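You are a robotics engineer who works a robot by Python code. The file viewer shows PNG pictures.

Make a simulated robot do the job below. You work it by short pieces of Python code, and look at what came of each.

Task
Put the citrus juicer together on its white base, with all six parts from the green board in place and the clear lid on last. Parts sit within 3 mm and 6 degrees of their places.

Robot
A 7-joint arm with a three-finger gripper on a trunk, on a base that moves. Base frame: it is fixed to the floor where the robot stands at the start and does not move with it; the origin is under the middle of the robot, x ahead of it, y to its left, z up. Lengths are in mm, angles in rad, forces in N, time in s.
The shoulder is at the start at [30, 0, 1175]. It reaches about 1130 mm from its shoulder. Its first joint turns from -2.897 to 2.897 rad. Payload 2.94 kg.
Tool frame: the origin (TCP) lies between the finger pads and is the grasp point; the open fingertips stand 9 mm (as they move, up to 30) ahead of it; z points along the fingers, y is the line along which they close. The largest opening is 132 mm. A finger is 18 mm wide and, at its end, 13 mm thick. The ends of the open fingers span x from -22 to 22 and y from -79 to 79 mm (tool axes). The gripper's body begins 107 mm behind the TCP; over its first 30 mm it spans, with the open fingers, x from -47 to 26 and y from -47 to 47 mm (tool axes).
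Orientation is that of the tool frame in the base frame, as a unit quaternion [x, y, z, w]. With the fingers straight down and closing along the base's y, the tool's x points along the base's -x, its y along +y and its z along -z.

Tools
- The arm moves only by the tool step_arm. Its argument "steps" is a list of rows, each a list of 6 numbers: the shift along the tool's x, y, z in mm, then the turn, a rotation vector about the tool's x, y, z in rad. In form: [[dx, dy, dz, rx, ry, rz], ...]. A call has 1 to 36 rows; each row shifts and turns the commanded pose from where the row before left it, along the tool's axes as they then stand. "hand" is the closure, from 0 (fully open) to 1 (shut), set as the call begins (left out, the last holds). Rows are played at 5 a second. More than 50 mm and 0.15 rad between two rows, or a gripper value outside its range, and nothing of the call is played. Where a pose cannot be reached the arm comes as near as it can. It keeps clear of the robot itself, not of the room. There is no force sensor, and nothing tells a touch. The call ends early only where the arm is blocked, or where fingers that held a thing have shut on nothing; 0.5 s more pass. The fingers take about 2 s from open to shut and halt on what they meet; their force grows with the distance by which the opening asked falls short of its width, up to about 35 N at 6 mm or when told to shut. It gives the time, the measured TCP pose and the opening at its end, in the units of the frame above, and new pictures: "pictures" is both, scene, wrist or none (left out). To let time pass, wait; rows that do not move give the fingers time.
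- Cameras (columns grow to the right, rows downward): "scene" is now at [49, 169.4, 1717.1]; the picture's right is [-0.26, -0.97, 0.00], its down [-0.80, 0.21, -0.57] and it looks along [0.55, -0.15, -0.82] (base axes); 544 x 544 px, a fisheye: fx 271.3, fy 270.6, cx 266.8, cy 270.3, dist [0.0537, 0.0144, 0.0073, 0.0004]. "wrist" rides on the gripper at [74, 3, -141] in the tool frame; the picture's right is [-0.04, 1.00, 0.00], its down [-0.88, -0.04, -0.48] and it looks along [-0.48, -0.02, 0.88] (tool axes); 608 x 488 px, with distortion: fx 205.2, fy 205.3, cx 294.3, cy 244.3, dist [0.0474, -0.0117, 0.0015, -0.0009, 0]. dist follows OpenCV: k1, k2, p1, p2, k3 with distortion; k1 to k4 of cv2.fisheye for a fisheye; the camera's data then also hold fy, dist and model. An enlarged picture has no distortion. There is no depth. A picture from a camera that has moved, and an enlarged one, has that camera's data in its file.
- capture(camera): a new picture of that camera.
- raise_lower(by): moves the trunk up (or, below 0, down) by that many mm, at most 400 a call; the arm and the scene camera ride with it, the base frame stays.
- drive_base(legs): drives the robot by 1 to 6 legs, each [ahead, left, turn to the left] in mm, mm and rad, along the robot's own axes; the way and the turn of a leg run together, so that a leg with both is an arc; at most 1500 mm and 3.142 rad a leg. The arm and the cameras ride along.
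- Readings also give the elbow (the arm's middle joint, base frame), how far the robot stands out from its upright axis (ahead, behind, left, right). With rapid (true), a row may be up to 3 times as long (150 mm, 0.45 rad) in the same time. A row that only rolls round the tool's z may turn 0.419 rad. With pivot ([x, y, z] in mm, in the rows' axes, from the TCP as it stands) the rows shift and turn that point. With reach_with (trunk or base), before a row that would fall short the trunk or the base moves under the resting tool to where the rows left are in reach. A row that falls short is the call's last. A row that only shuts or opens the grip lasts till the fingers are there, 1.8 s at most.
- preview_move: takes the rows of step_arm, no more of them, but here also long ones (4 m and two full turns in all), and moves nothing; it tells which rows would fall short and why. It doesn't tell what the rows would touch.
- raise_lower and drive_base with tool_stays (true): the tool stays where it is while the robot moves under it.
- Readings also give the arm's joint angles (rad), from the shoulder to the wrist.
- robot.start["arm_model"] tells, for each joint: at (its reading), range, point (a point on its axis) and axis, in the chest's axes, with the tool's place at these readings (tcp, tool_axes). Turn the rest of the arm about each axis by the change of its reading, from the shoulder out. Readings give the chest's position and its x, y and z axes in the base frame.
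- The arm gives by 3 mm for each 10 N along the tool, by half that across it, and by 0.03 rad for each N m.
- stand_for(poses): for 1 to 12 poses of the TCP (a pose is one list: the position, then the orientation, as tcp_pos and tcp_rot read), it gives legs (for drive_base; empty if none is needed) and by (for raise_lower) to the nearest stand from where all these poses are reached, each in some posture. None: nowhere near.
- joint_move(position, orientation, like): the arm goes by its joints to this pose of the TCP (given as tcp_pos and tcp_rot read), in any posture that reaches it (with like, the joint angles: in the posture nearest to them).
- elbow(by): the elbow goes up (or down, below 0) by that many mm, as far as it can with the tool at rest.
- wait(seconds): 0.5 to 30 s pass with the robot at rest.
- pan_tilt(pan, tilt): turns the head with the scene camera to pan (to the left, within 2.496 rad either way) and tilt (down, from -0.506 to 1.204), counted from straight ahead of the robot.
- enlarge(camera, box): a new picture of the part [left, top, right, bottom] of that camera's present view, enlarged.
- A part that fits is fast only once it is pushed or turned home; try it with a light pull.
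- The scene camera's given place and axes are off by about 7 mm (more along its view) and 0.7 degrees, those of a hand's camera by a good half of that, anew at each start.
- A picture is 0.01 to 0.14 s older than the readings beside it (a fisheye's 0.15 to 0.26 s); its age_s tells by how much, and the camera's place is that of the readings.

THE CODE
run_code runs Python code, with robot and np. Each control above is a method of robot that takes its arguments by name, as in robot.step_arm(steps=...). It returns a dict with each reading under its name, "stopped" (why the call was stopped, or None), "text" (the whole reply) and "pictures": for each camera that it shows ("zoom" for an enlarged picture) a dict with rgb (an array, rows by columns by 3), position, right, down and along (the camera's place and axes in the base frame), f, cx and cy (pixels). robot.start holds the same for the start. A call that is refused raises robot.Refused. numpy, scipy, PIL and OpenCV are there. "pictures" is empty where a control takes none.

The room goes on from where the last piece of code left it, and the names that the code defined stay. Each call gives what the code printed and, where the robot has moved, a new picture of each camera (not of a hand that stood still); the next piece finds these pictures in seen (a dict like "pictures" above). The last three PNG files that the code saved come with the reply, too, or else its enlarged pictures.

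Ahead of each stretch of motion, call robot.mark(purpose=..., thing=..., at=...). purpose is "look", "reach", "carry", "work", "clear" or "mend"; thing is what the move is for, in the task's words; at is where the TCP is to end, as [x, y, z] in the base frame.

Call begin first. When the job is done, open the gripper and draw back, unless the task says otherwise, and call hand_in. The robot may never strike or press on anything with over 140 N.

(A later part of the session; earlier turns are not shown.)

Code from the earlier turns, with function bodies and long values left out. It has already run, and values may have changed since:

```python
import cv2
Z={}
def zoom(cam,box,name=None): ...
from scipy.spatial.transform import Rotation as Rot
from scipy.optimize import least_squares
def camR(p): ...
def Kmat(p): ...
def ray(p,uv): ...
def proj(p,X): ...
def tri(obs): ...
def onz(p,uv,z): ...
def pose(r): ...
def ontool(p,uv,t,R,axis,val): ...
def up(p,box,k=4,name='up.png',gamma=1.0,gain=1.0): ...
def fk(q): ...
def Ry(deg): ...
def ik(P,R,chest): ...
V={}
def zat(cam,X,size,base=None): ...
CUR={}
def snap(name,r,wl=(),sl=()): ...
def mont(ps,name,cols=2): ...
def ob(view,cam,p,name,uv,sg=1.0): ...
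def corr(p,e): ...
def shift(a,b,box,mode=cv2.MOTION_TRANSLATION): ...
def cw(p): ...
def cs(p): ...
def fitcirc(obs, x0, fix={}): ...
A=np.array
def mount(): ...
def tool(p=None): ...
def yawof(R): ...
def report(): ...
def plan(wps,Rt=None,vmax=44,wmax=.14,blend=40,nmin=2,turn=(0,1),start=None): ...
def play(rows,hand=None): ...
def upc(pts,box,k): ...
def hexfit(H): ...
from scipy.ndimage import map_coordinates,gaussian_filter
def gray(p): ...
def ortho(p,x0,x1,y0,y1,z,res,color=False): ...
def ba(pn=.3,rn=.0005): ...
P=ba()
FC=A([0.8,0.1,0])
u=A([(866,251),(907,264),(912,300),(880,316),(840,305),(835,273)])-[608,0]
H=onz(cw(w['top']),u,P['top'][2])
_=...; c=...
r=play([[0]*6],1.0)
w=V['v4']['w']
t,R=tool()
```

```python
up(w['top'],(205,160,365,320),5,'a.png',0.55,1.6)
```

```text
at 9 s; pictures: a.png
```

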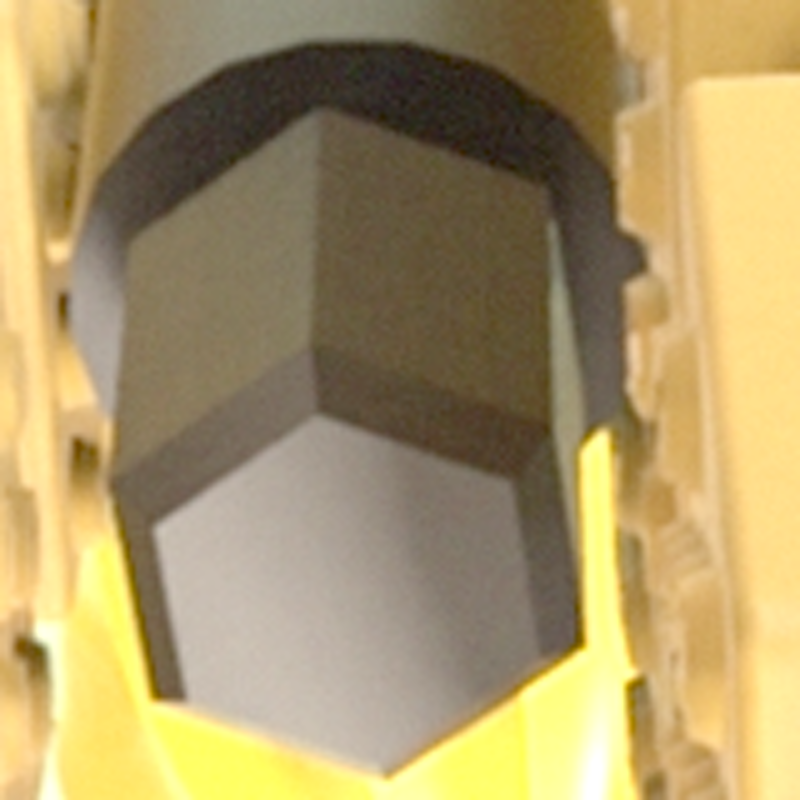

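```python
u=upc([(320,410),(513,480),(542,665),(385,775),(188,700),(152,525)],(205,160),5)
hf=hexfit(onz(cw(w['top']),u,P['top'][2]));print(hf,R.T@(hf[0]-t))
yaw=yawof(R)+41-hf[2];print(yaw)
goal=A([804.7,436.7,1106])-Ry(yaw)@FC
robot.mark(purpose='carry',thing='black shaft into the white base',at=[805,437,1031])
rows=np.r_[plan([t+[0,0,118],goal],Ry(yaw),blend=80,turn=(.15,1))]
r=play(rows)
snap('v5',r,[('base',P['hole'],190),('hole',P['hole'],100),('top',tool()[0]+[0,0,8],100),('FL',P['FL'],100),('tube',P['tube'],100)],[('base',(795,432,990),45),('hand',(795,432,1060),70)])
w=V['v5']['w'];s=V['v5']['s'];t,R=tool()
mont([w['base'],w['hole'],w['top'],s['base']],'a.png')
```

```text
(array([703.746, -68.179, 994.425]), array([4.744, 4.683, 4.679, 4.838, 4.629, 4.727]), np.float64(35.215328152914)) [  0.892   0.523 -11.096]
95.73890308640031
rows 16 stopped None t 12.7 read [802.3, 438.9, 1105.3] width 12.4 q [-0.391, 0.534, 0.23, 1.201, -0.003, 1.168, -1.283] trunk [-238.0, 302.0]
tool [ 803.401  438.929 1105.126] yaw 96.00 zaxis [   2.02    -4.305 -999.989]
meas-cmd [-2.137  0.831  0.204] [-1.29   1.117  2.138]
at 13 s; pictures: scene, wrist, a.png
```

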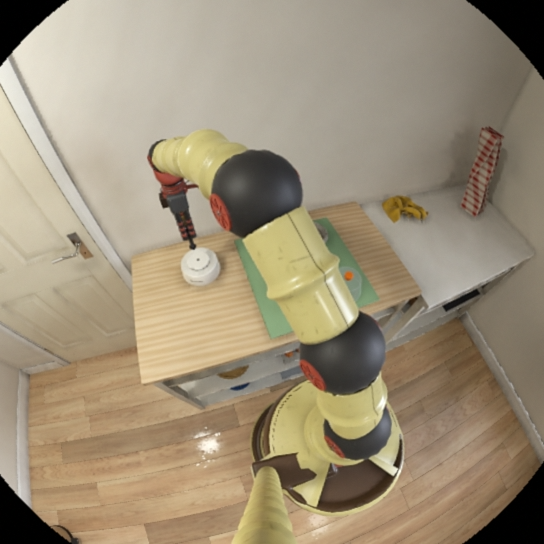

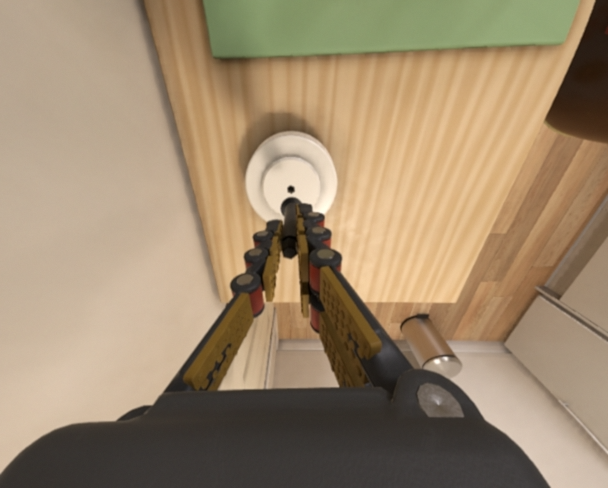

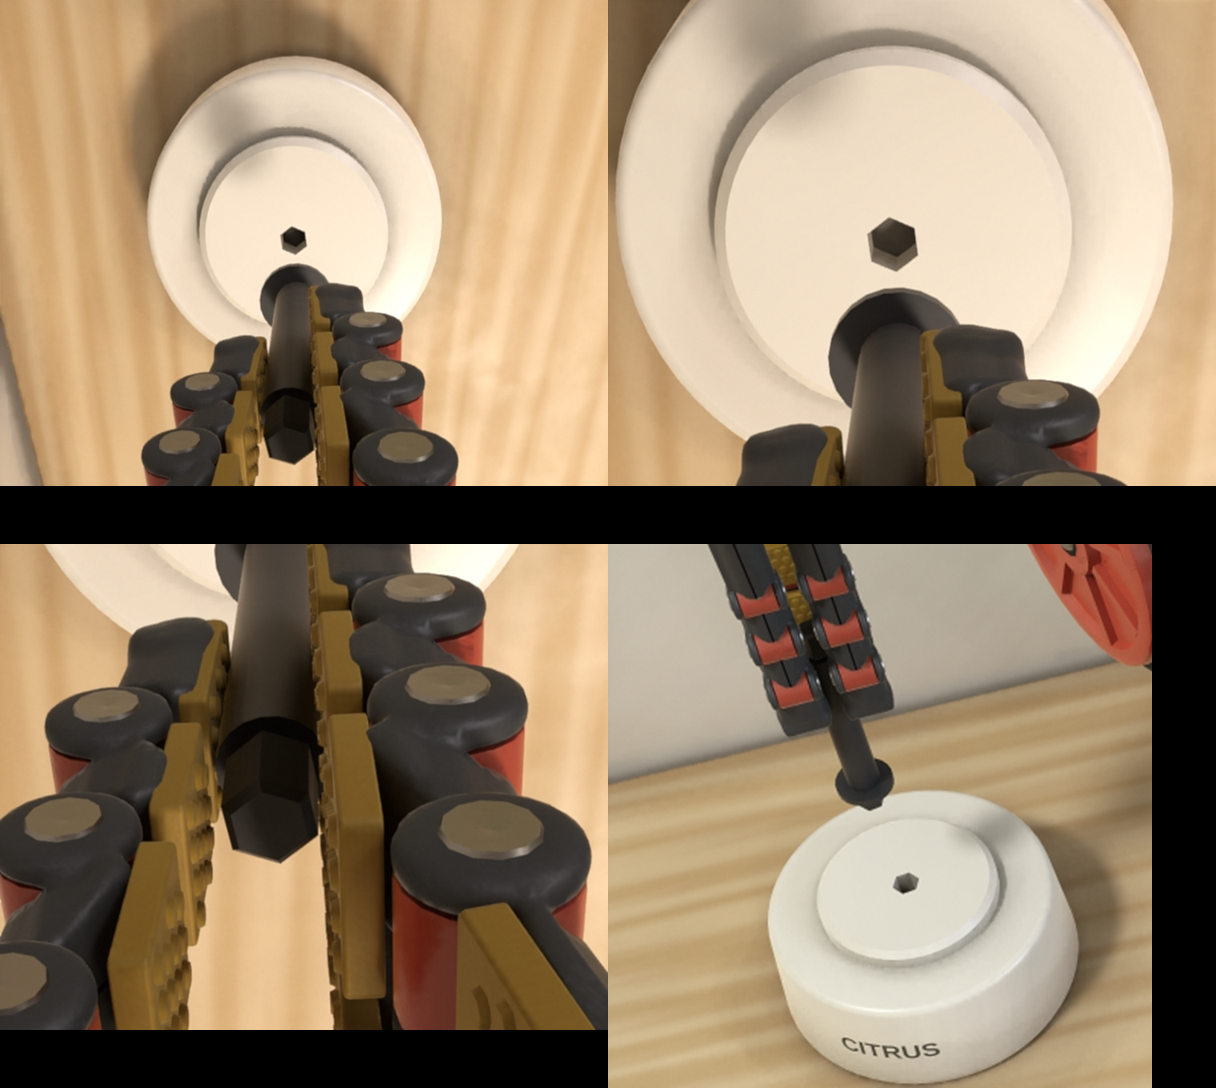

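```python
def edges(p,X,Xout,win=5,pol=0,ming=1.5,sig=1.0):
    # X: model points, Xout: points a little outward; returns the edge points found along the picture normals
    a=proj(p,X);b=proj(p,Xout);tg=np.gradient(a,axis=0);n=np.c_[tg[:,1],-tg[:,0]];n/=np.linalg.norm(n,axis=1)[:,None];n*=np.sign((n*(b-a)).sum(1))[:,None]
    im=gaussian_filter(p['rgb'].astype(float),(sig,sig,0));ss=np.arange(-win,win+.01,.1);out=[]
    Hh,W=im.shape[:2]
    for q,m in zip(a,n):
        if not(win+2<q[0]<W-win-3 and win+2<q[1]<Hh-win-3): continue
        f=lambda d: np.stack([map_coordinates(im[...,c],[q[1]+(ss+d)*m[1],q[0]+(ss+d)*m[0]],order=1) for c in range(3)],1)
        g=(f(.75)-f(-.75))/1.5
        g=np.linalg.norm(g,axis=1)/1.73 if pol==0 else pol*g.mean(1)
        g=gaussian_filter(g,4);k=np.argmax(g)
        if g[k]>ming and 0<k<len(ss)-1: out.append(q+ss[k]*m)
    return A(out).reshape(-1,2)
def circ(c,a0=0,a1=360,n=72,dr=0):
    a=np.radians(np.linspace(a0,a1,n));return np.c_[c[0]+(c[3]+dr)*np.cos(a),c[1]+(c[3]+dr)*np.sin(a),np.full(n,c[2])]
def autocirc(views,c,fix=(),wins=(8,4,2.5),ming=1.5):
    for win in wins:
        obs=[(p,edges(p,circ(c,a0,a1,60),circ(c,a0,a1,60,.5),win,pol,ming)) for p,a0,a1,pol in views]
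        obs=[o for o in obs if len(o[1])>1]
        c,e=fitcirc(obs,c,fix)
    return c,e,obs
def draw(p,curves=(),pts=(),k=1,box=None,gamma=1):
    box=box or (0,0,p['rgb'].shape[1],p['rgb'].shape[0])
    im=(255*(p['rgb'][box[1]:box[3],box[0]:box[2]]/255.)**gamma).astype(np.uint8)
    im=cv2.resize(im,None,fx=k,fy=k,interpolation=cv2.INTER_CUBIC)
    T=lambda u:np.round(np.clip(((u-box[:2]+.5)*k-.5),-1e4,1e4)*16).astype(int)
    for X in curves:
        for u in T(proj(p,X)): cv2.circle(im,tuple(map(int,u)),12,(0,0,255),-1,cv2.LINE_AA,4)
    for U in pts:
        for u in T(A(U,float)): cv2.circle(im,tuple(map(int,u)),12,(255,0,0),-1,cv2.LINE_AA,4)
    return im
def hexpts(c,yaw,n=8):
    a=np.radians(yaw+60*np.arange(7));Q=np.c_[c[0]+c[3]*np.cos(a),c[1]+c[3]*np.sin(a),np.full(7,c[2])]
    return [Q[i]+np.linspace(.2,.8,n)[:,None]*(Q[i+1]-Q[i]) for i in range(6)]
def autohex(p,c,yaw,pol=0,wins=(6,3,2)):
    c=A(c,float)
    for win in wins:
        U=[edges(p,X,X+.1*(X-c[:3]),win,pol,.5) for X in hexpts(c,yaw)]
        Q=[np.atleast_2d(onz(p,u,c[2]))[:,:2] if len(u) else np.zeros((0,2)) for u in U]
        def f(x): return np.concatenate([(q-x[:2])@[np.cos(np.radians(x[3]+30+60*i)),np.sin(np.radians(x[3]+30+60*i))]-x[2]*.8660 for i,q in enumerate(Q)])
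        s_=least_squares(f,[c[0],c[1],c[3],yaw],loss='soft_l1',f_scale=.1);c[[0,1,3]]=s_.x[:3];yaw=s_.x[3]
    return c,yaw,np.sqrt(np.mean(s_.fun**2))
zh=P['hole'][2]
h1=autohex(cw(w['hole']),np.r_[onz(cw(w['hole']),(892-608,244),zh),6.4],41,1);print(h1)
h2=autohex(cs(s['base']),np.r_[onz(cs(s['base']),(905.5-608,883.5-544),zh),6.4],41,1,(4,3,2));print(h2)
uw=proj(cw(w['hole']),h1[0][:3])[0];us=proj(cs(s['base']),h2[0][:3])[0]
print(tri([(cw(w['hole']),uw),(cs(s['base']),us)]))
ob('v5','w',w['hole'],'hole',uw,.5);ob('v5','s',s['base'],'hole',us,.5)
print(CUR['scene']['position'],CUR['scene']['along'].tolist())
zc=t[2]-83.5
c1,e,o1=autocirc([(cw(w['hole']),-135,55,1)],[803.6,438,zc,12.7],fix=[2],wins=(10,5,2.5));print(c1,e)
c2,e,o2=autocirc([(cs(s['base']),70,150,1),(cs(s['base']),230,320,1)],np.r_[onz(cs(s['base']),(864.5-608,782-544),zc-1.5),12.7],fix=[2],wins=(4,3,2));print(c2,e)
mont([draw(cw(w['hole']),[circ(c1)]+hexpts(*h1[:2]),[o1[0][1]],3,(190,200,400,420)),draw(cs(s['base']),[circ(c2)],[o[1] for o in o2],6,(205,180,315,290),.6)],'a.png')
up(w['top'],(205,160,365,320),5,'b.png',0.55,1.6)
```

```text
(array([805.658, 436.888, 944.272,   6.325]), np.float64(41.24793251598262), np.float64(0.017731290319586673))
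(array([804.954, 437.08 , 944.272,   6.288]), np.float64(40.72532109942282), np.float64(0.03869959815330186))
(array([805.672, 437.148, 943.376]), [0.04579874352202193, 0.04579874352212516])
[ 174.4  344.9 1716.4] [0.546, -0.1502, -0.8242]
[ 802.654  438.669 1021.626   12.77 ] 0.12161646283654483
[ 803.323  439.005 1020.126   12.755] 0.32208160435365846
at 13 s; pictures: a.png, b.png
```

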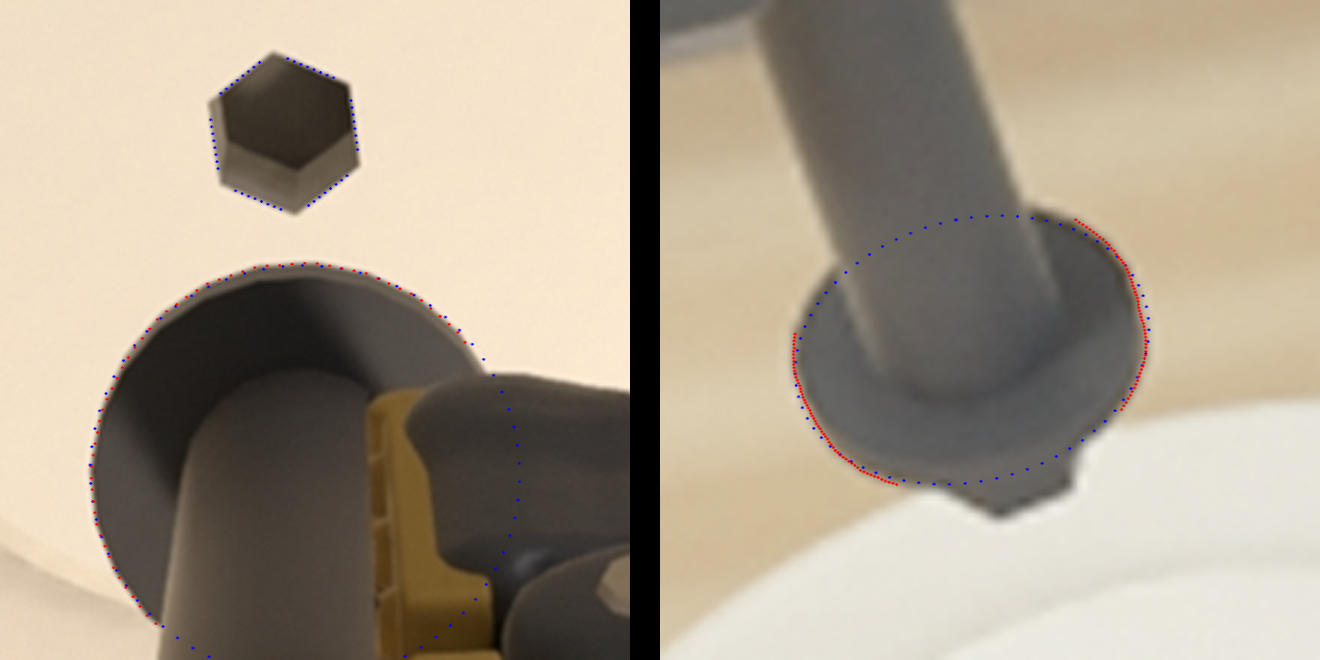

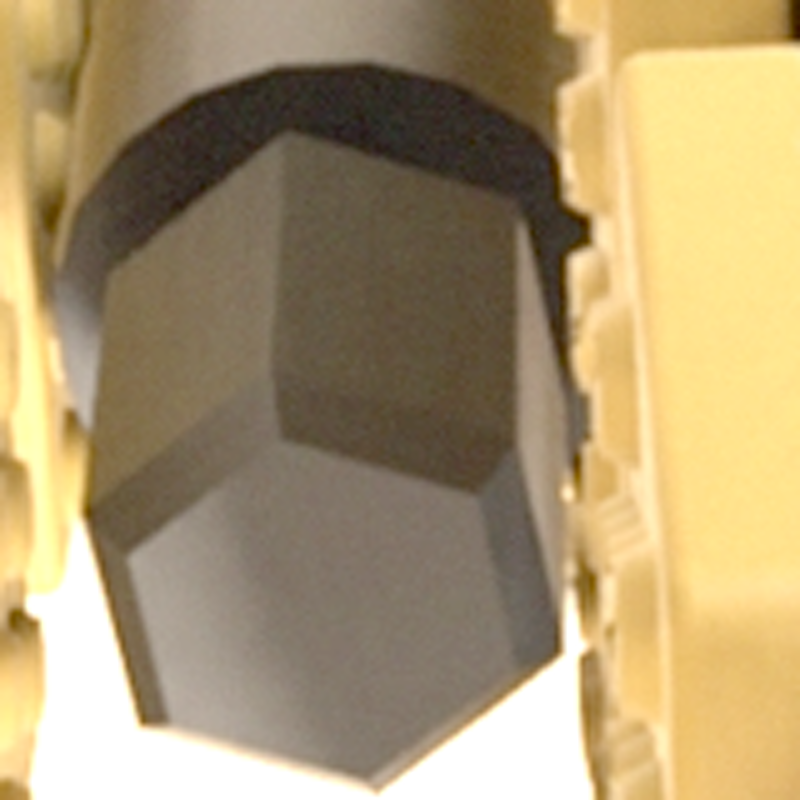

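```python
u=upc([(282,438),(478,493),(520,675),(372,785),(168,722),(127,555)],(205,160),5)
ztop=t[2]+11.1
hf=hexfit(onz(cw(w['top']),u,ztop));print(hf,R.T@(hf[0]-t))
u=upc([(272,372),(517,440),(565,655),(378,793),(140,725),(88,515)],(205,160),5)
hf2=hexfit(onz(cw(w['top']),u,ztop-2));print(hf2)
# foot corners in the scene picture
uf=upc(A([(1000,520),(1076,489)])-[660,0],(205,180),6)
for L in (106,108,110):
    Q=onz(cs(s['base']),uf,ztop-L);d=Q[1]-Q[0];print(L,Q.ravel(),np.linalg.norm(d),np.degrees(np.arctan2(d[1],d[0]))%60)
# collar top-face edge on the camera side
ct=edges(cw(w['hole']),circ(c1,-130,-40,30,-.7),circ(c1,-130,-40,30),2,1,.5)
cl=edges(cw(w['hole']),circ(c1,5,50,20),circ(c1,5,50,20,.5),3,1,.5)
c1t,e=fitcirc([(cw(w['hole']),ct),(cw(w['hole']),cl)],c1,fix=[2]);print(c1t,e,R.T@(c1t[:3]-t))
P=ba()
```

```text
(array([ 802.778,  439.293, 1116.226]), array([4.578, 4.64 , 4.684, 4.68 , 4.609, 4.642]), np.float64(44.47203394208212)) [ -0.378   0.564 -11.103]
(array([ 802.762,  439.761, 1114.226]), array([5.651, 5.762, 5.74 , 5.697, 5.744, 5.686]), np.float64(44.811459482070674))
106 [ 795.262  439.967 1010.226  796.82   434.279 1010.226] 5.897080852806657 45.314583289210844
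108 [ 797.025  440.253 1008.226  798.587  434.549 1008.226] 5.914110778841628 45.31458328921168
110 [ 798.787  440.538 1006.226  800.353  434.818 1006.226] 5.9311407048765385 45.314583289210404
[ 802.863  439.084 1021.626   12.463] 0.03654748485224581 [-0.586  0.649 83.497]
cost 19.295537241766812 146
{'s': array([  1.308,  -2.172,  17.12 ,   7.6  , -11.468,  -4.979]), 'w': array([ 4.708, -2.68 ,  9.576, -0.006, -3.818, -0.594])}
[[ 0.101  0.162 -0.134 -0.182  0.117  0.237]
 [ 0.055 -0.174  0.134  0.28   0.007 -0.26 ]
 [ 0.08  -0.137 -0.038  0.161 -0.052 -0.003]
 [-0.129 -0.024 -0.05  -0.17  -0.076  0.022]
 [ 0.042  0.036  0.01  -0.031  0.034  0.008]]
FL [913.544 288.65  884.325] [1.264 0.825 0.959]
FR [ 947.952 -126.237  884.369] [0.921 0.583 0.942]
NL [478.858 253.453 884.341] [0.569 0.778 0.934]
NR [ 513.247 -162.877  884.275] [0.505 0.449 0.904]
collar [704.789 -68.044 899.851] [0.485 0.45  1.268]
hole [805.61  437.004 943.748] [0.395 0.43  1.018]
knob [590.127 -44.312 975.651] [0.388 0.379 0.84 ]
sh [856.488 -18.924 889.338] [0.682 0.446 1.032]
stip [701.139  -6.258 925.585] [0.332 0.54  1.037]
top [704.853 -67.545 994.8  ] [0.315 0.32  0.691]
tube [626.284 126.923 958.176] [1.665 0.65  2.495]
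v2 w stip [-0.346 -1.831]
at 13 s; pictures: none, as the robot has not moved
```

```python
zh=P['hole'][2]
h1=autohex(cw(w['hole']),[805.6,437,zh,6.3],41,1);print(h1)
boss,e,ob_=autocirc([(cw(w['hole']),-190,40,-1)],[805.6,437,zh,38],fix=[2],wins=(5,3,2),ming=.7);print(boss,e)
def shaft_in_hand(p,ptop,t,R):
    zc=t[2]-83.5;g=t+R@A([-.55,.65,83.5]);c=np.r_[g[:2],zc,12.46]
    for it in range(2):
        ct=edges(p,circ(c,-130,-40,30),circ(c,-130,-40,30,.5),2.2,1,.5)
        cl=edges(p,circ(c,5,50,20),circ(c,5,50,20,.5),3,1,.5)
        c,e=fitcirc([(p,ct),(p,cl)],c,fix=[2])
    return c,e
c,e=shaft_in_hand(cw(w['hole']),None,t,R);print(c,e)
d=A([h1[0][0]-c[0],h1[0][1]-c[1]+.2,-58.5]);print(d)
Rt=Rot.from_euler('z',-3.5,degrees=True).as_matrix()@R
r=play(plan([t+d],Rt,vmax=22))
snap('v6',r,[('hole',P['hole'],110),('top',tool()[0]+[0,0,8],100)],[('base',(795,432,960),45)])
w=V['v6']['w'];s=V['v6']['s'];t,R=tool()
b2,e,ob_=autocirc([(cw(w['hole']),-170,25,-1)],boss,fix=[2],wins=(4,3,2),ming=.7);print('boss',b2,e)
c,e=shaft_in_hand(cw(w['hole']),None,t,R);print('collar',c,e)
mont([draw(cw(w['hole']),[circ(c),circ(b2)]),draw(cs(s['base']),[],[],4,(200,200,340,340),.7)],'a.png')
up(w['top'],(205,160,365,320),5,'b.png',0.55,1.6)
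```

```text
(array([805.673, 436.956, 943.748,   6.337]), np.float64(41.21567724930697), np.float64(0.017773811189188686))
[805.688 436.947 943.748  38.856] 0.03622663811597715
[ 802.791  439.071 1021.626   12.497] 0.03370421862905613
[  2.882  -1.915 -58.5  ]
rows 4 stopped None t 14.1 read [806.1, 434.7, 1048.3] width 12.4 q [-0.384, 0.572, 0.274, 1.216, 0.002, 1.073, -1.229] trunk [-238.0, 302.0]
tool [ 806.529  435.568 1046.645] yaw 92.37 zaxis [  -2.829   -1.449 -999.995]
meas-cmd [-1.951 -0.684  0.222] [ 1.686  5.691 -0.2  ]
boss [805.883 436.684 943.748  38.82 ] 0.040679572256609994
collar [805.583 435.977 963.145  12.479] 0.04970545787109981
at 14 s; pictures: scene, wrist, a.png, b.png
```

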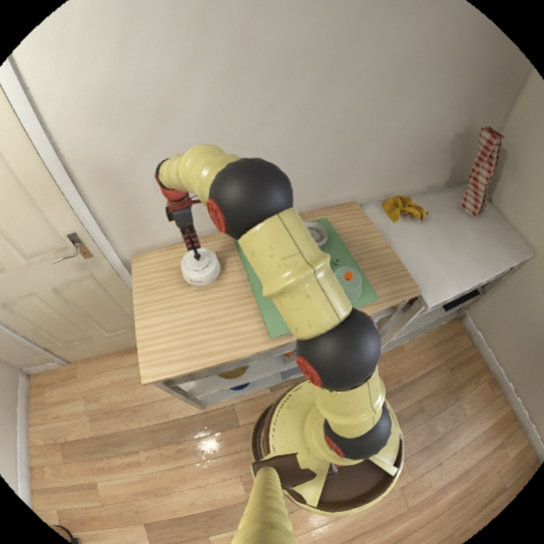

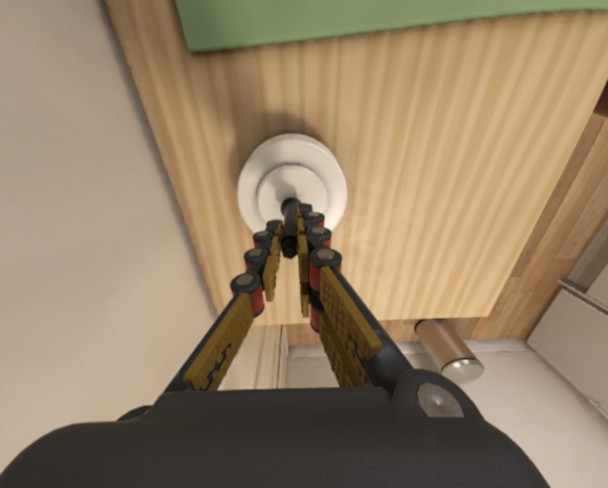

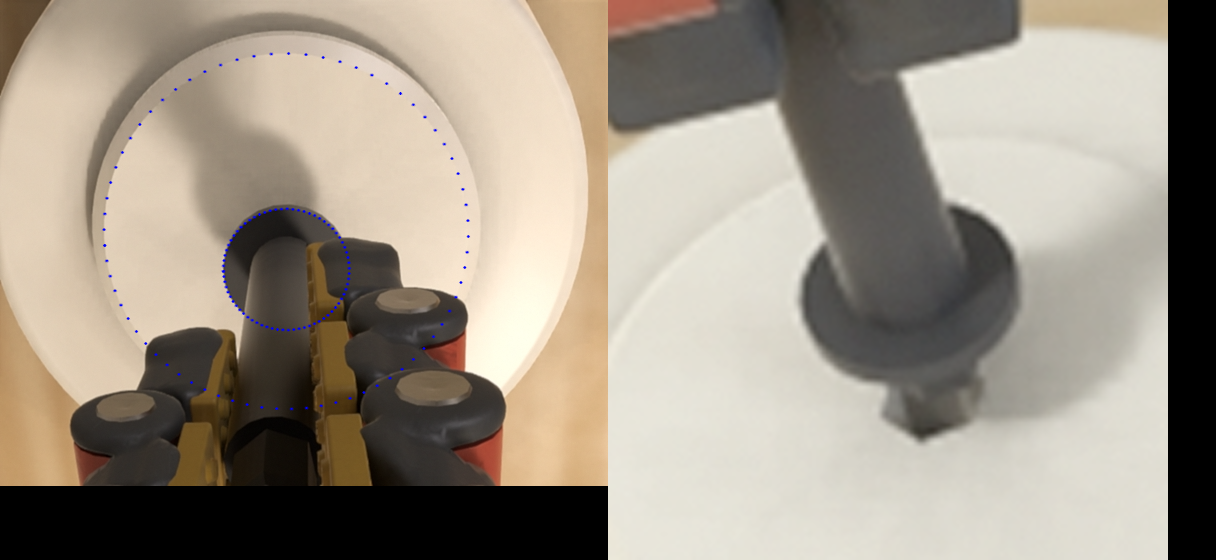

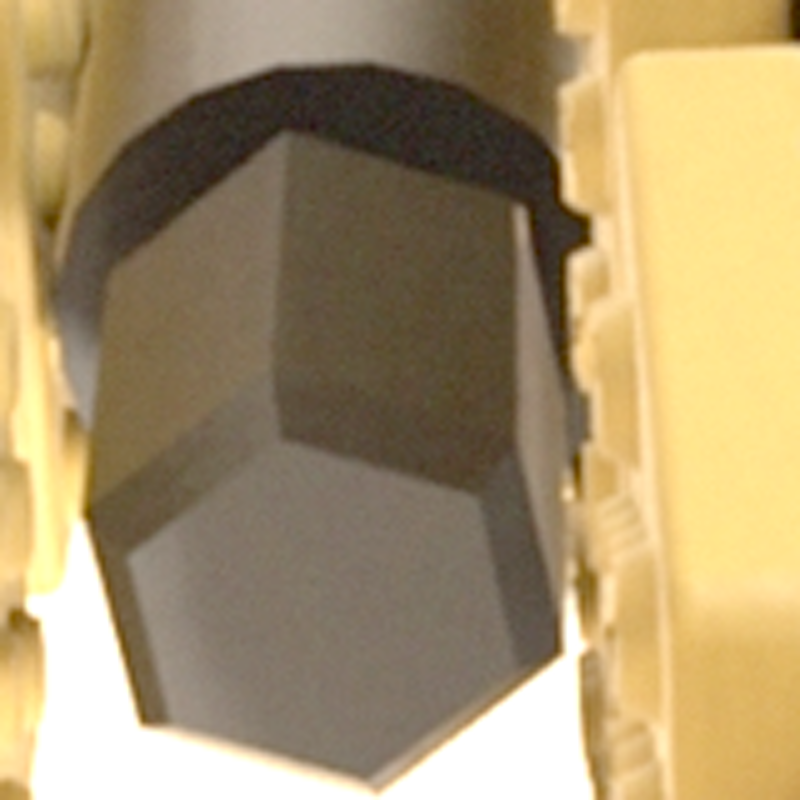

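```python
def rel(ds):
    t,R=tool();rows=[]
    for d in ds:
        d=list(d)+[0]*(4-len(d));Rn=Rot.from_euler('z',d[3],degrees=True).as_matrix()@R
        rows.append(np.r_[R.T@A(d[:3],float),Rot.from_matrix(R.T@Rn).as_rotvec()]);R=Rn
    return A(rows)
r=play(rel([(.3,.8,-2.5),(0,0,-3.5),(0,0,-5),(0,0,-5),(0,0,-3)]))
snap('v7',r,[('hole',P['hole'],110),('top',tool()[0]+[0,0,8],100)],[('base',(795,432,960),45)])
w=V['v7']['w'];s=V['v7']['s'];t,R=tool()
b2,e,ob_=autocirc([(cw(w['hole']),-170,25,-1)],boss,fix=[2],wins=(4,3,2),ming=.7);print('boss',b2,e)
c,e=shaft_in_hand(cw(w['hole']),None,t,R);print('collar',c,e)
mont([draw(cw(w['hole']),[circ(c),circ(b2)]),draw(cs(s['base']),[],[],4,(200,200,340,340),.7)],'a.png')
up(w['top'],(205,160,365,320),5,'b.png',0.55,1.6)
```

```text
rows 5 stopped None t 15.4 read [807.1, 437.5, 1029.5] width 12.4 q [-0.386, 0.588, 0.286, 1.218, 0.0, 1.047, -1.229] trunk [-238.0, 302.0]
tool [ 806.496  437.339 1029.228] yaw 92.60 zaxis [  -5.845   -3.072 -999.978]
meas-cmd [-2.392  0.319  1.804] [0.068 8.72  3.911]
boss [804.959 437.704 943.748  38.91 ] 0.025989084422509853
collar [805.272 437.604 945.728  12.481] 0.04003847164011227
at 15 s; pictures: scene, wrist, a.png, b.png
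```

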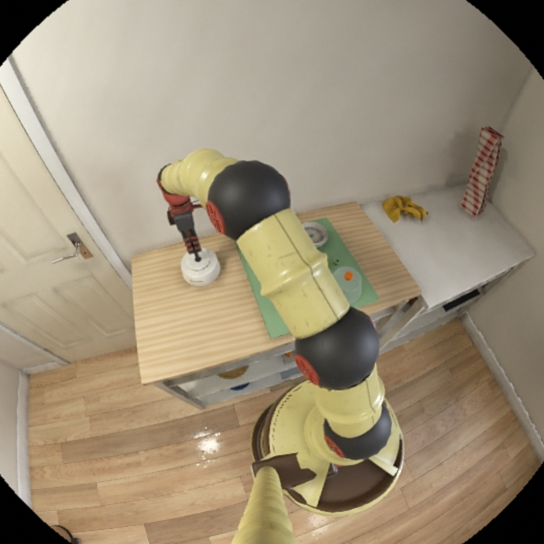

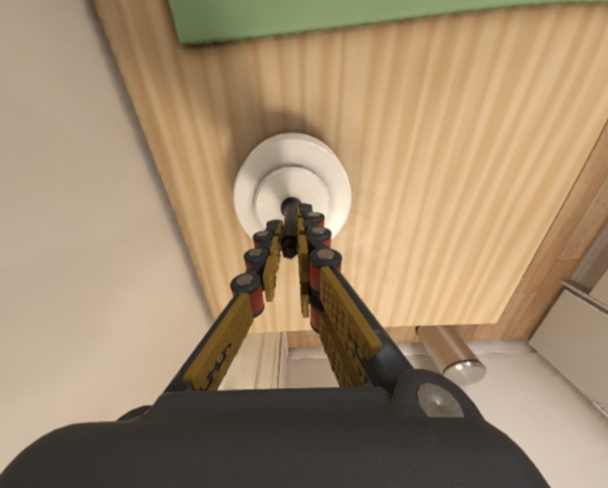

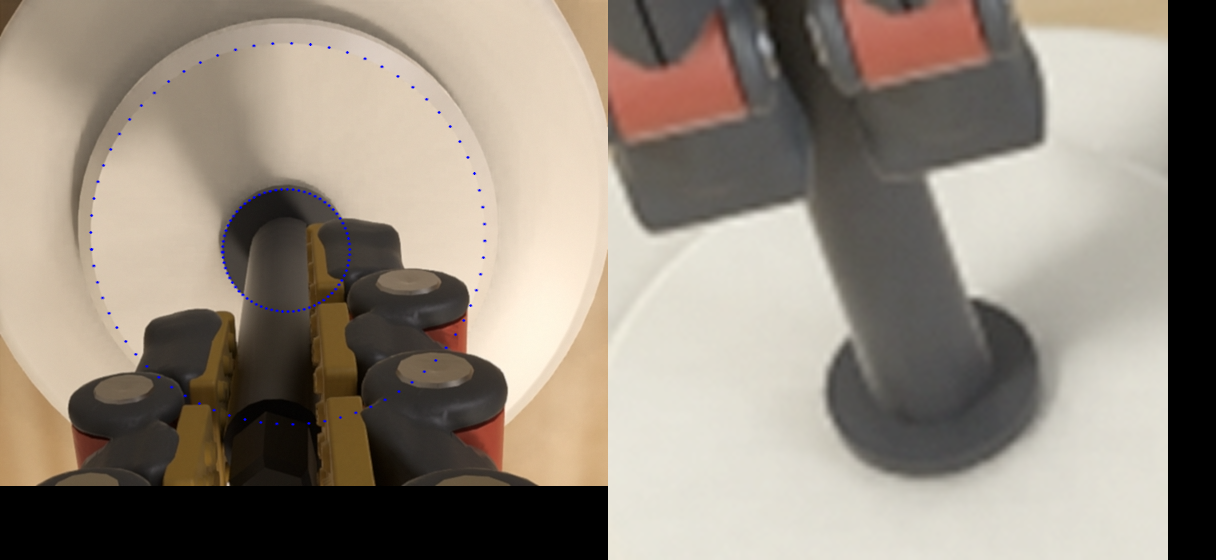

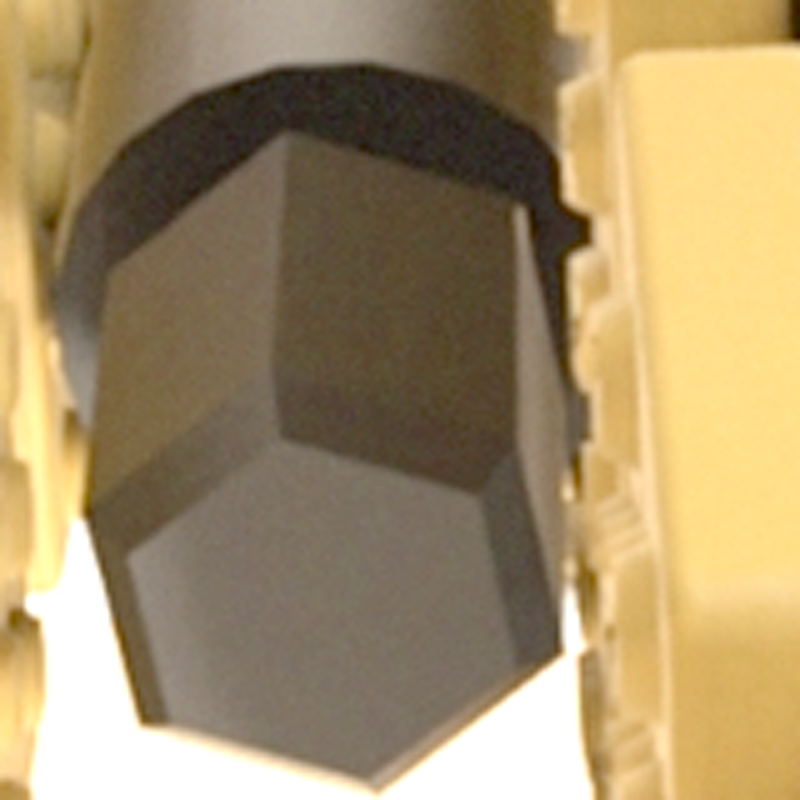

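```python
robot.mark(purpose='clear',thing='black shaft',at=[806,437,1095])
r=play([[0]*6],0.68)
snap('v8',r,[('hole',P['hole'],110),('top',tool()[0]+[0,0,8],100)],[('base',(795,432,960),45)])
t,R=tool()
robot.mark(purpose='reach',thing='jug on the green board',at=[626,128,958])
g=A([626.3,126.9,1020])-Ry(90)@FC
r=play(plan([t+[0,0,85],g+[0,0,70],g],Ry(90),blend=38,turn=(.1,.9)))
snap('v9',r,[('jug',(626,127,940),230),('tube',P['tube'],100),('knob',P['knob'],100),('NL',P['NL'],100),('big',(762,172,915),100)],[('base',(795,432,980),45),('jug',(615,120,950),65)])
w=V['v9']['w'];s=V['v9']['s'];t,R=tool()
mont([w['jug'],w['tube'],s['base'],s['jug']],'a.png')
mont([V['v8']['w']['hole'],V['v8']['w']['top']],'b.png')
```

```text
rows 1 stopped None t 16.6 read [807.6, 437.6, 1029.8] width 42.1 q [-0.386, 0.588, 0.286, 1.218, -0.002, 1.047, -1.227] trunk [-238.0, 302.0]
tool [ 806.763  436.906 1027.602] yaw 92.54 zaxis [  -6.62    -6.133 -999.959]
meas-cmd [-2.126 -0.114  0.179] [-2.993  9.496  2.874]
rows 13 stopped None t 20.4 read [626.7, 127.3, 1017.3] width 42.1 q [0.096, 0.056, 0.497, 1.857, 0.01, 0.726, -1.674] trunk [-238.0, 302.0]
tool [ 626.438  127.302 1016.425] yaw 90.16 zaxis [   1.705    4.917 -999.986]
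meas-cmd [-1.285 -1.058 -0.754] [1.906 7.773 5.621]
at 20 s; pictures: scene, wrist, a.png, b.png
```

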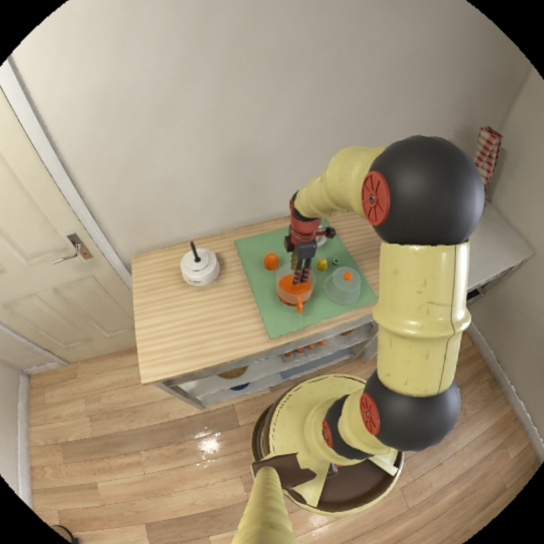

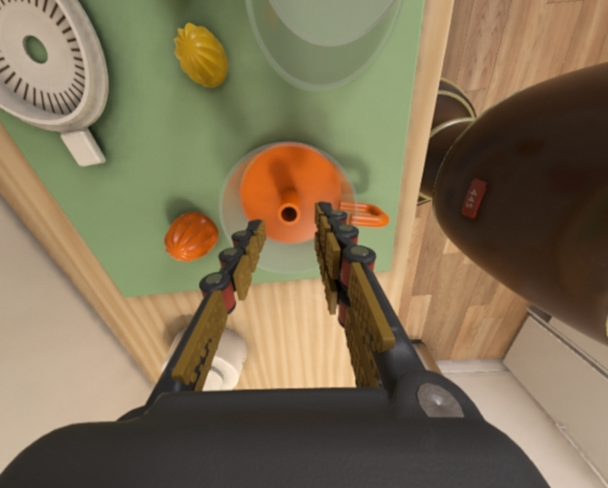

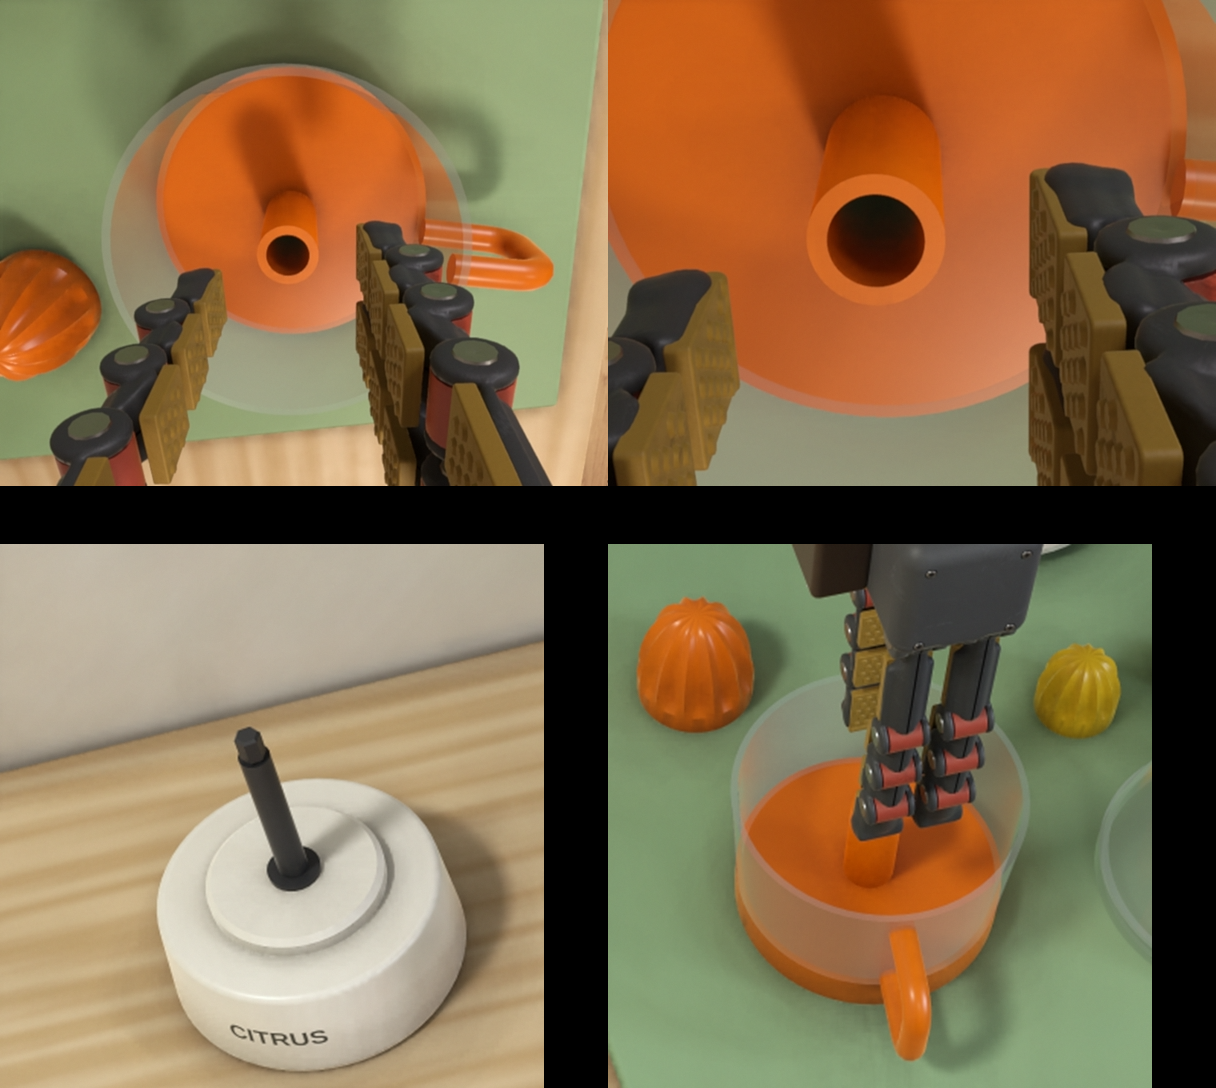

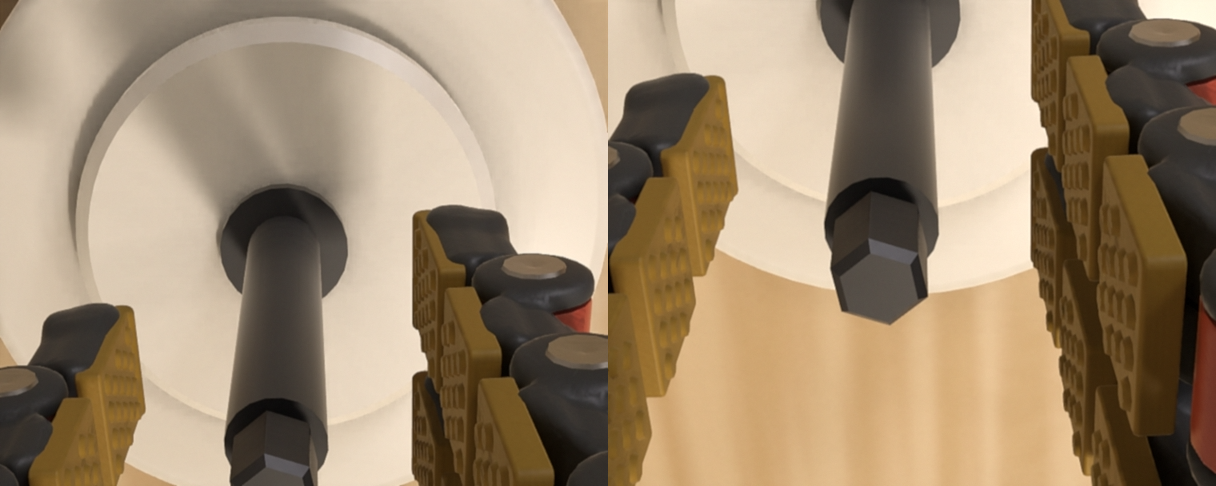

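```python
s1=V['v1']['s']
tin,e,o=autocirc([(cw(w['tube']),0,360,1),(cs(s1['jug']),0,360,1),(cs(Z['jug0']),0,360,1)],[*P['tube'],7.85],wins=(6,4,3));print('tube in',tin,e)
tinw,e,o=autocirc([(cw(w['tube']),0,360,1)],tin,fix=[2],wins=(6,4,3));print('tube in wrist',tinw,e,R.T@(tinw[:3]-t))
tout,e,o=autocirc([(cw(w['tube']),0,360,-1)],[*tinw[:3],11],fix=[2],wins=(6,4,3),ming=.5);print('tube out',tout,e)
rim,e,o=autocirc([(cw(w['jug']),-160,10,-1),(cw(w['jug']),70,110,-1),(cs(s1['jug']),-90,90,-1),(cs(Z['jug0']),-100,20,-1)],[*tinw[:2],968,64.5],wins=(6,4,3),ming=.5);print('rim',rim,e)
rimi,e,o=autocirc([(cw(w['jug']),-160,10,1),(cw(w['jug']),70,110,1)],[*rim[:3],rim[3]-2.5],fix=[2],wins=(3,2),ming=.3);print('rim in',rimi,e)
fl,e,o=autocirc([(cw(w['jug']),0,120,0),(cs(s1['jug']),-60,40,0)],[*tinw[:2],908,58],wins=(8,4,3),ming=.5);print('floor',fl,e)
bt,e,o=autocirc([(cs(s1['jug']),90,170,0),(cs(s1['jug']),200,240,0)],[*tinw[:2],884.3,60],fix=[0],wins=(6,4,3),ming=.5);print('bottom',bt,e)
w5=V['v5']['w'];w8=V['v8']['w']
b8,e,o=autocirc([(cw(w8['hole']),-170,25,-1)],boss,fix=[2],wins=(6,3,2),ming=.7);print('boss v8',b8,e)
c8,e,o=autocirc([(cw(w8['hole']),5,50,1),(cw(w8['hole']),130,180,1)],[*b8[:2],946.7,12.48],fix=[2,3],wins=(6,3,2));print('collar v8',c8,e)
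u=A([(868,254),(910,262),(920,297),(888,323),(847,315),(837,279)])-[608,0];print(hexfit(onz(cw(w8['top']),u,1041)))
bo,e,o=autocirc([(cw(w5['base']),-10,50,-1),(cw(w5['base']),140,190,-1),(cs(s1['base']),-50,80,-1)],[*boss[:2],932,68],wins=(8,4,3));print('base shoulder',bo,e)
mont([draw(cw(w['jug']),[circ(x) for x in (tinw,tout,rim,rimi,fl)]),draw(cs(s1['jug']),[circ(x) for x in (tinw,tout,rim,fl,bt)]),draw(cw(w5['base']),[circ(bo)]),draw(cs(s['base']),[circ(bo),circ(boss),circ([*boss[:2],1041,4.7],n=12)])],'a.png')
```

```text
tube in [626.585 127.133 957.622   8.016] 0.09562535687135638
tube in wrist [628.033 125.373 957.622   7.925] 0.010572817154290674 [ 2.222 -1.489 58.796]
tube out [628.027 125.359 957.622  11.256] 0.024154216637519557
rim [628.616 126.197 967.061  64.336] 0.29828893692967334
rim in [628.247 126.16  967.061  61.183] 0.14068667366491075
floor [628.417 126.377 904.175  60.391] 0.2831902243777252
bottom [628.033 126.549 884.997  60.943] 0.03786747235318434
boss v8 [805.552 437.403 943.748  38.795] 0.049694064326106034
collar v8 [805.863 436.722 946.7    12.48 ] 0.05864112546084349
(array([ 806.057,  436.766, 1041.   ]), array([4.521, 4.868, 4.738, 4.613, 4.931, 4.699]), np.float64(44.35614981752849))
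base shoulder [805.646 437.068 931.308  66.77 ] 0.10605404469907079
at 20 s; pictures: a.png
```

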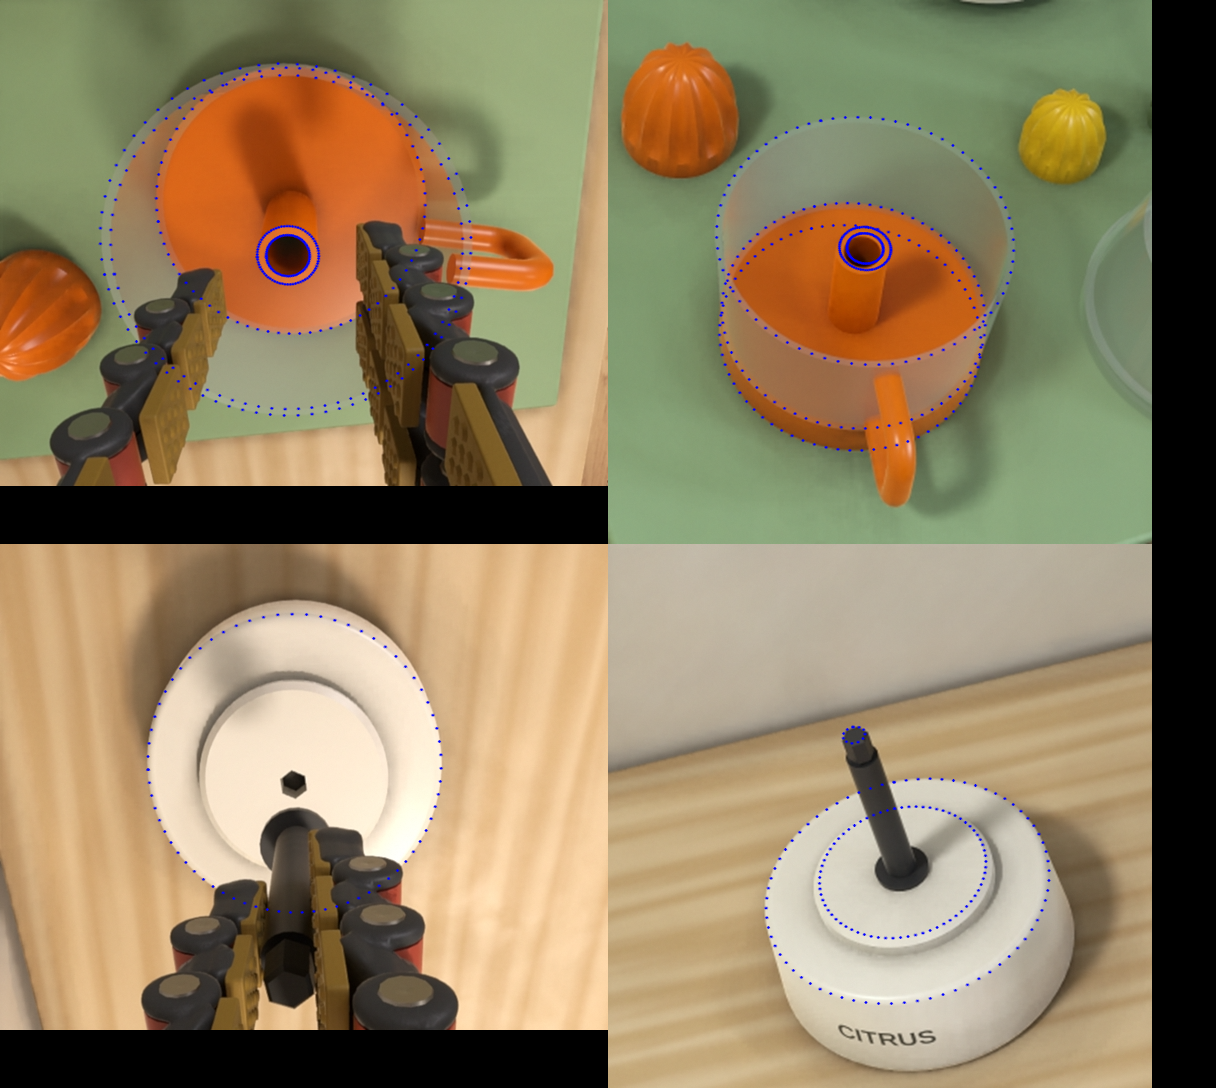

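```python
r=play(plan([A([628.1,126.2,954])-Ry(90)@A([.3,.2,0])],Ry(90),vmax=30))
snap('v10',r,[('jug',(628,126,945),260),('tube',(628,126,950),100)],[])
w=V['v10']['w'];t,R=tool()
tinw,e,o=autocirc([(cw(w['tube']),0,360,1)],[628.1,126.2,955.3,8],fix=[2],wins=(10,4,3));print('tube in wrist',tinw,e,R.T@(tinw[:3]-t))
rim,e,o=autocirc([(cw(w['jug']),-160,10,-1),(cw(w['jug']),80,100,-1)],[628.1,126.2,967,64],fix=[2],wins=(5,3,2),ming=.5);print('rim',rim,e,R.T@(rim[:3]-t))
mont([draw(cw(w['jug']),[circ(x) for x in (tinw,rim)]),w['tube']],'a.png')
```

```text
rows 4 stopped None t 21.6 read [627.2, 127.6, 955.5] width 42.1 q [0.091, 0.131, 0.562, 1.847, -0.007, 0.593, -1.655] trunk [-238.0, 302.0]
tool [626.771 126.967 955.469] yaw 89.96 zaxis [   1.544   -7.991 -999.967]
meas-cmd [-3.294 -0.461  0.697] [-6.086  6.248  4.881]
tube in wrist [627.883 126.243 955.3     8.148] 0.01181211814194165 [ 0.721 -1.111  0.177]
rim [635.18  130.084 967.     58.992] 0.5206494705157657 [ -3.031  -8.425 -11.543]
at 22 s; pictures: scene, wrist, a.png
```

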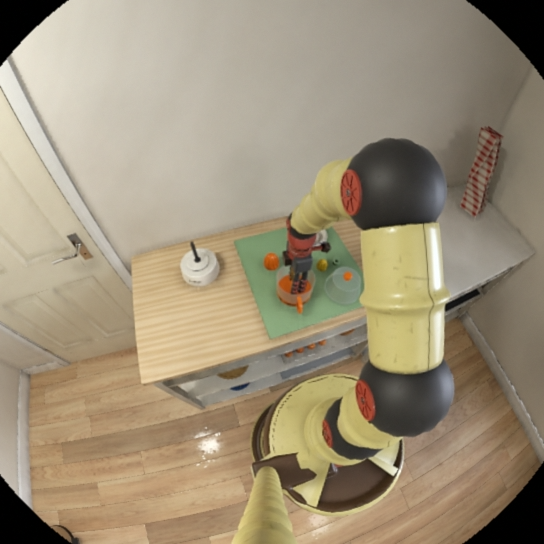

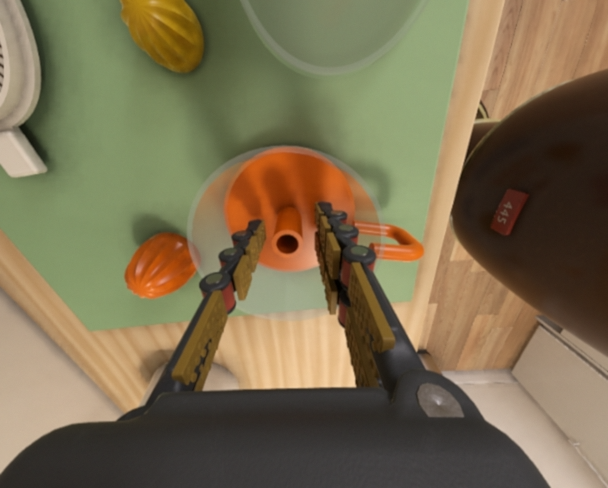

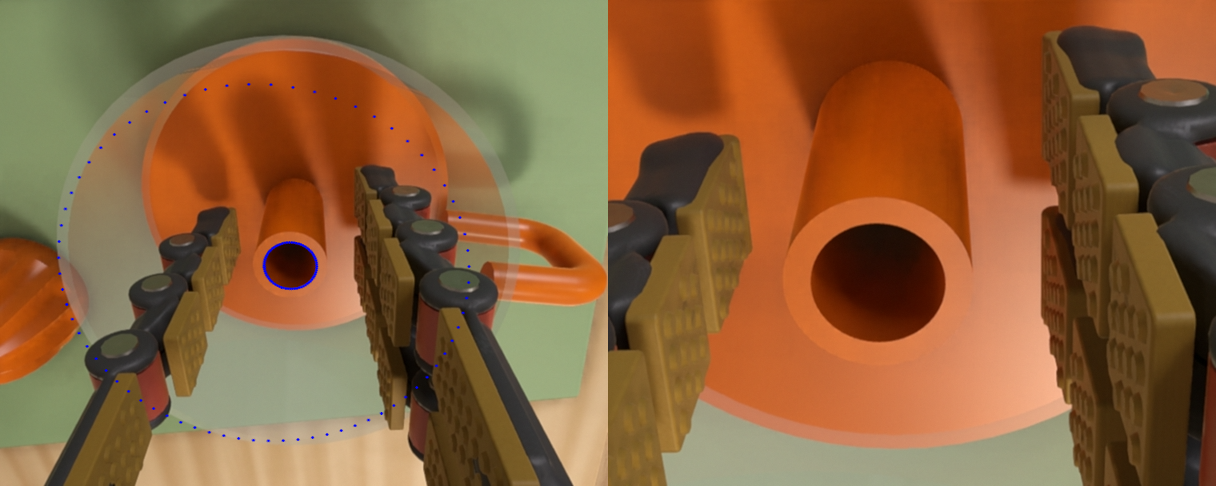

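```python
def lineedges(p,a,b,inside,kind,win=3,n=120):
    X=a+np.linspace(.02,.98,n)[:,None]*(b-a)
    c=(X-p['position'])@camR(p);ok=(c[:,2]>0)&(np.hypot(c[:,0],c[:,1])<1.9*c[:,2]);X=X[ok]
    if len(X)<3: return np.zeros((0,2))
    U=proj(p,X);Ui=proj(p,X+inside);tg=np.gradient(U,axis=0);nn=np.c_[tg[:,1],-tg[:,0]];nn/=np.linalg.norm(nn,axis=1)[:,None];nn*=np.sign((nn*(Ui-U)).sum(1))[:,None]
    im=gaussian_filter(p['rgb'].astype(float),(.6,.6,0));Hh,W=im.shape[:2];ss=np.arange(-win,win+.01,.1);out=[]
    wood=lambda c:(c[0]>c[1]*1.06)&(c[0]<c[1]*1.45)&(c[1]>c[2]*1.15)&(c[1]<c[2]*1.6)&(c[0]>110)
    for q,m in zip(U,nn):
        if not(win+4<q[0]<W-win-5 and win+4<q[1]<Hh-win-5): continue
        f=lambda s_: np.stack([map_coordinates(im[...,k],[q[1]+s_*m[1],q[0]+s_*m[0]],order=1) for k in range(3)],1)
        g=f(ss+.6)-f(ss-.6)
        g=g[:,1]-g[:,0] if kind=='board' else np.linalg.norm(g,axis=1)
        g=gaussian_filter(g,4);k=np.argmax(g)
        if not(0<k<len(ss)-1) or g[k]<8: continue
        ci,co=f(A([ss[k]+3,ss[k]-3]))
        if kind=='board' and not(ci[1]>ci[0]+8 and wood(co)): continue
        if kind=='table' and not(wood(ci) and co.mean()>80): continue
        out.append(q+ss[k]*m)
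    return A(out).reshape(-1,2)
def rect(g,z):
    c,s_=np.cos(g[2]),np.sin(g[2]);ex=A([c,s_,0]);ey=A([-s_,c,0]);o=A([g[0],g[1],z])
    return [(o+n*h-tn*l,o+n*h+tn*l,n) for n,tn,h,l in ((ex,ey,g[3],g[4]),(-ex,ey,g[3],g[4]),(ey,ex,g[4],g[3]),(-ey,ex,g[4],g[3]))]
Cn=A([P[k] for k in('FL','FR','NL','NR')]);GB=A([*Cn.mean(0)[:2],0.0825,218.1,208.5]);ZB=A([884.3,880.8])
T4=onz(cs(V['v1']['scene']),[(141,384),(421,293),(355,203),(133,259)],881);print(T4)
GT=A([*T4.mean(0)[:2],0.07,np.linalg.norm(T4[0]-T4[3])/2,np.linalg.norm(T4[0]-T4[1])/2])
ims=[draw(cw(V[n]['wrist']),[np.linspace(a,b,60) for a,b,_ in rect(GB,ZB[0])+rect(GT,ZB[1])]) for n in ('v1','v5','v9','v10')]
mont(ims,'a.png')
```

```text
[[ 418.345  686.288  881.   ]
 [ 489.359 -346.268  881.   ]
 [1013.392 -305.543  881.   ]
 [ 935.847  715.705  881.   ]]
at 22 s; pictures: a.png
```

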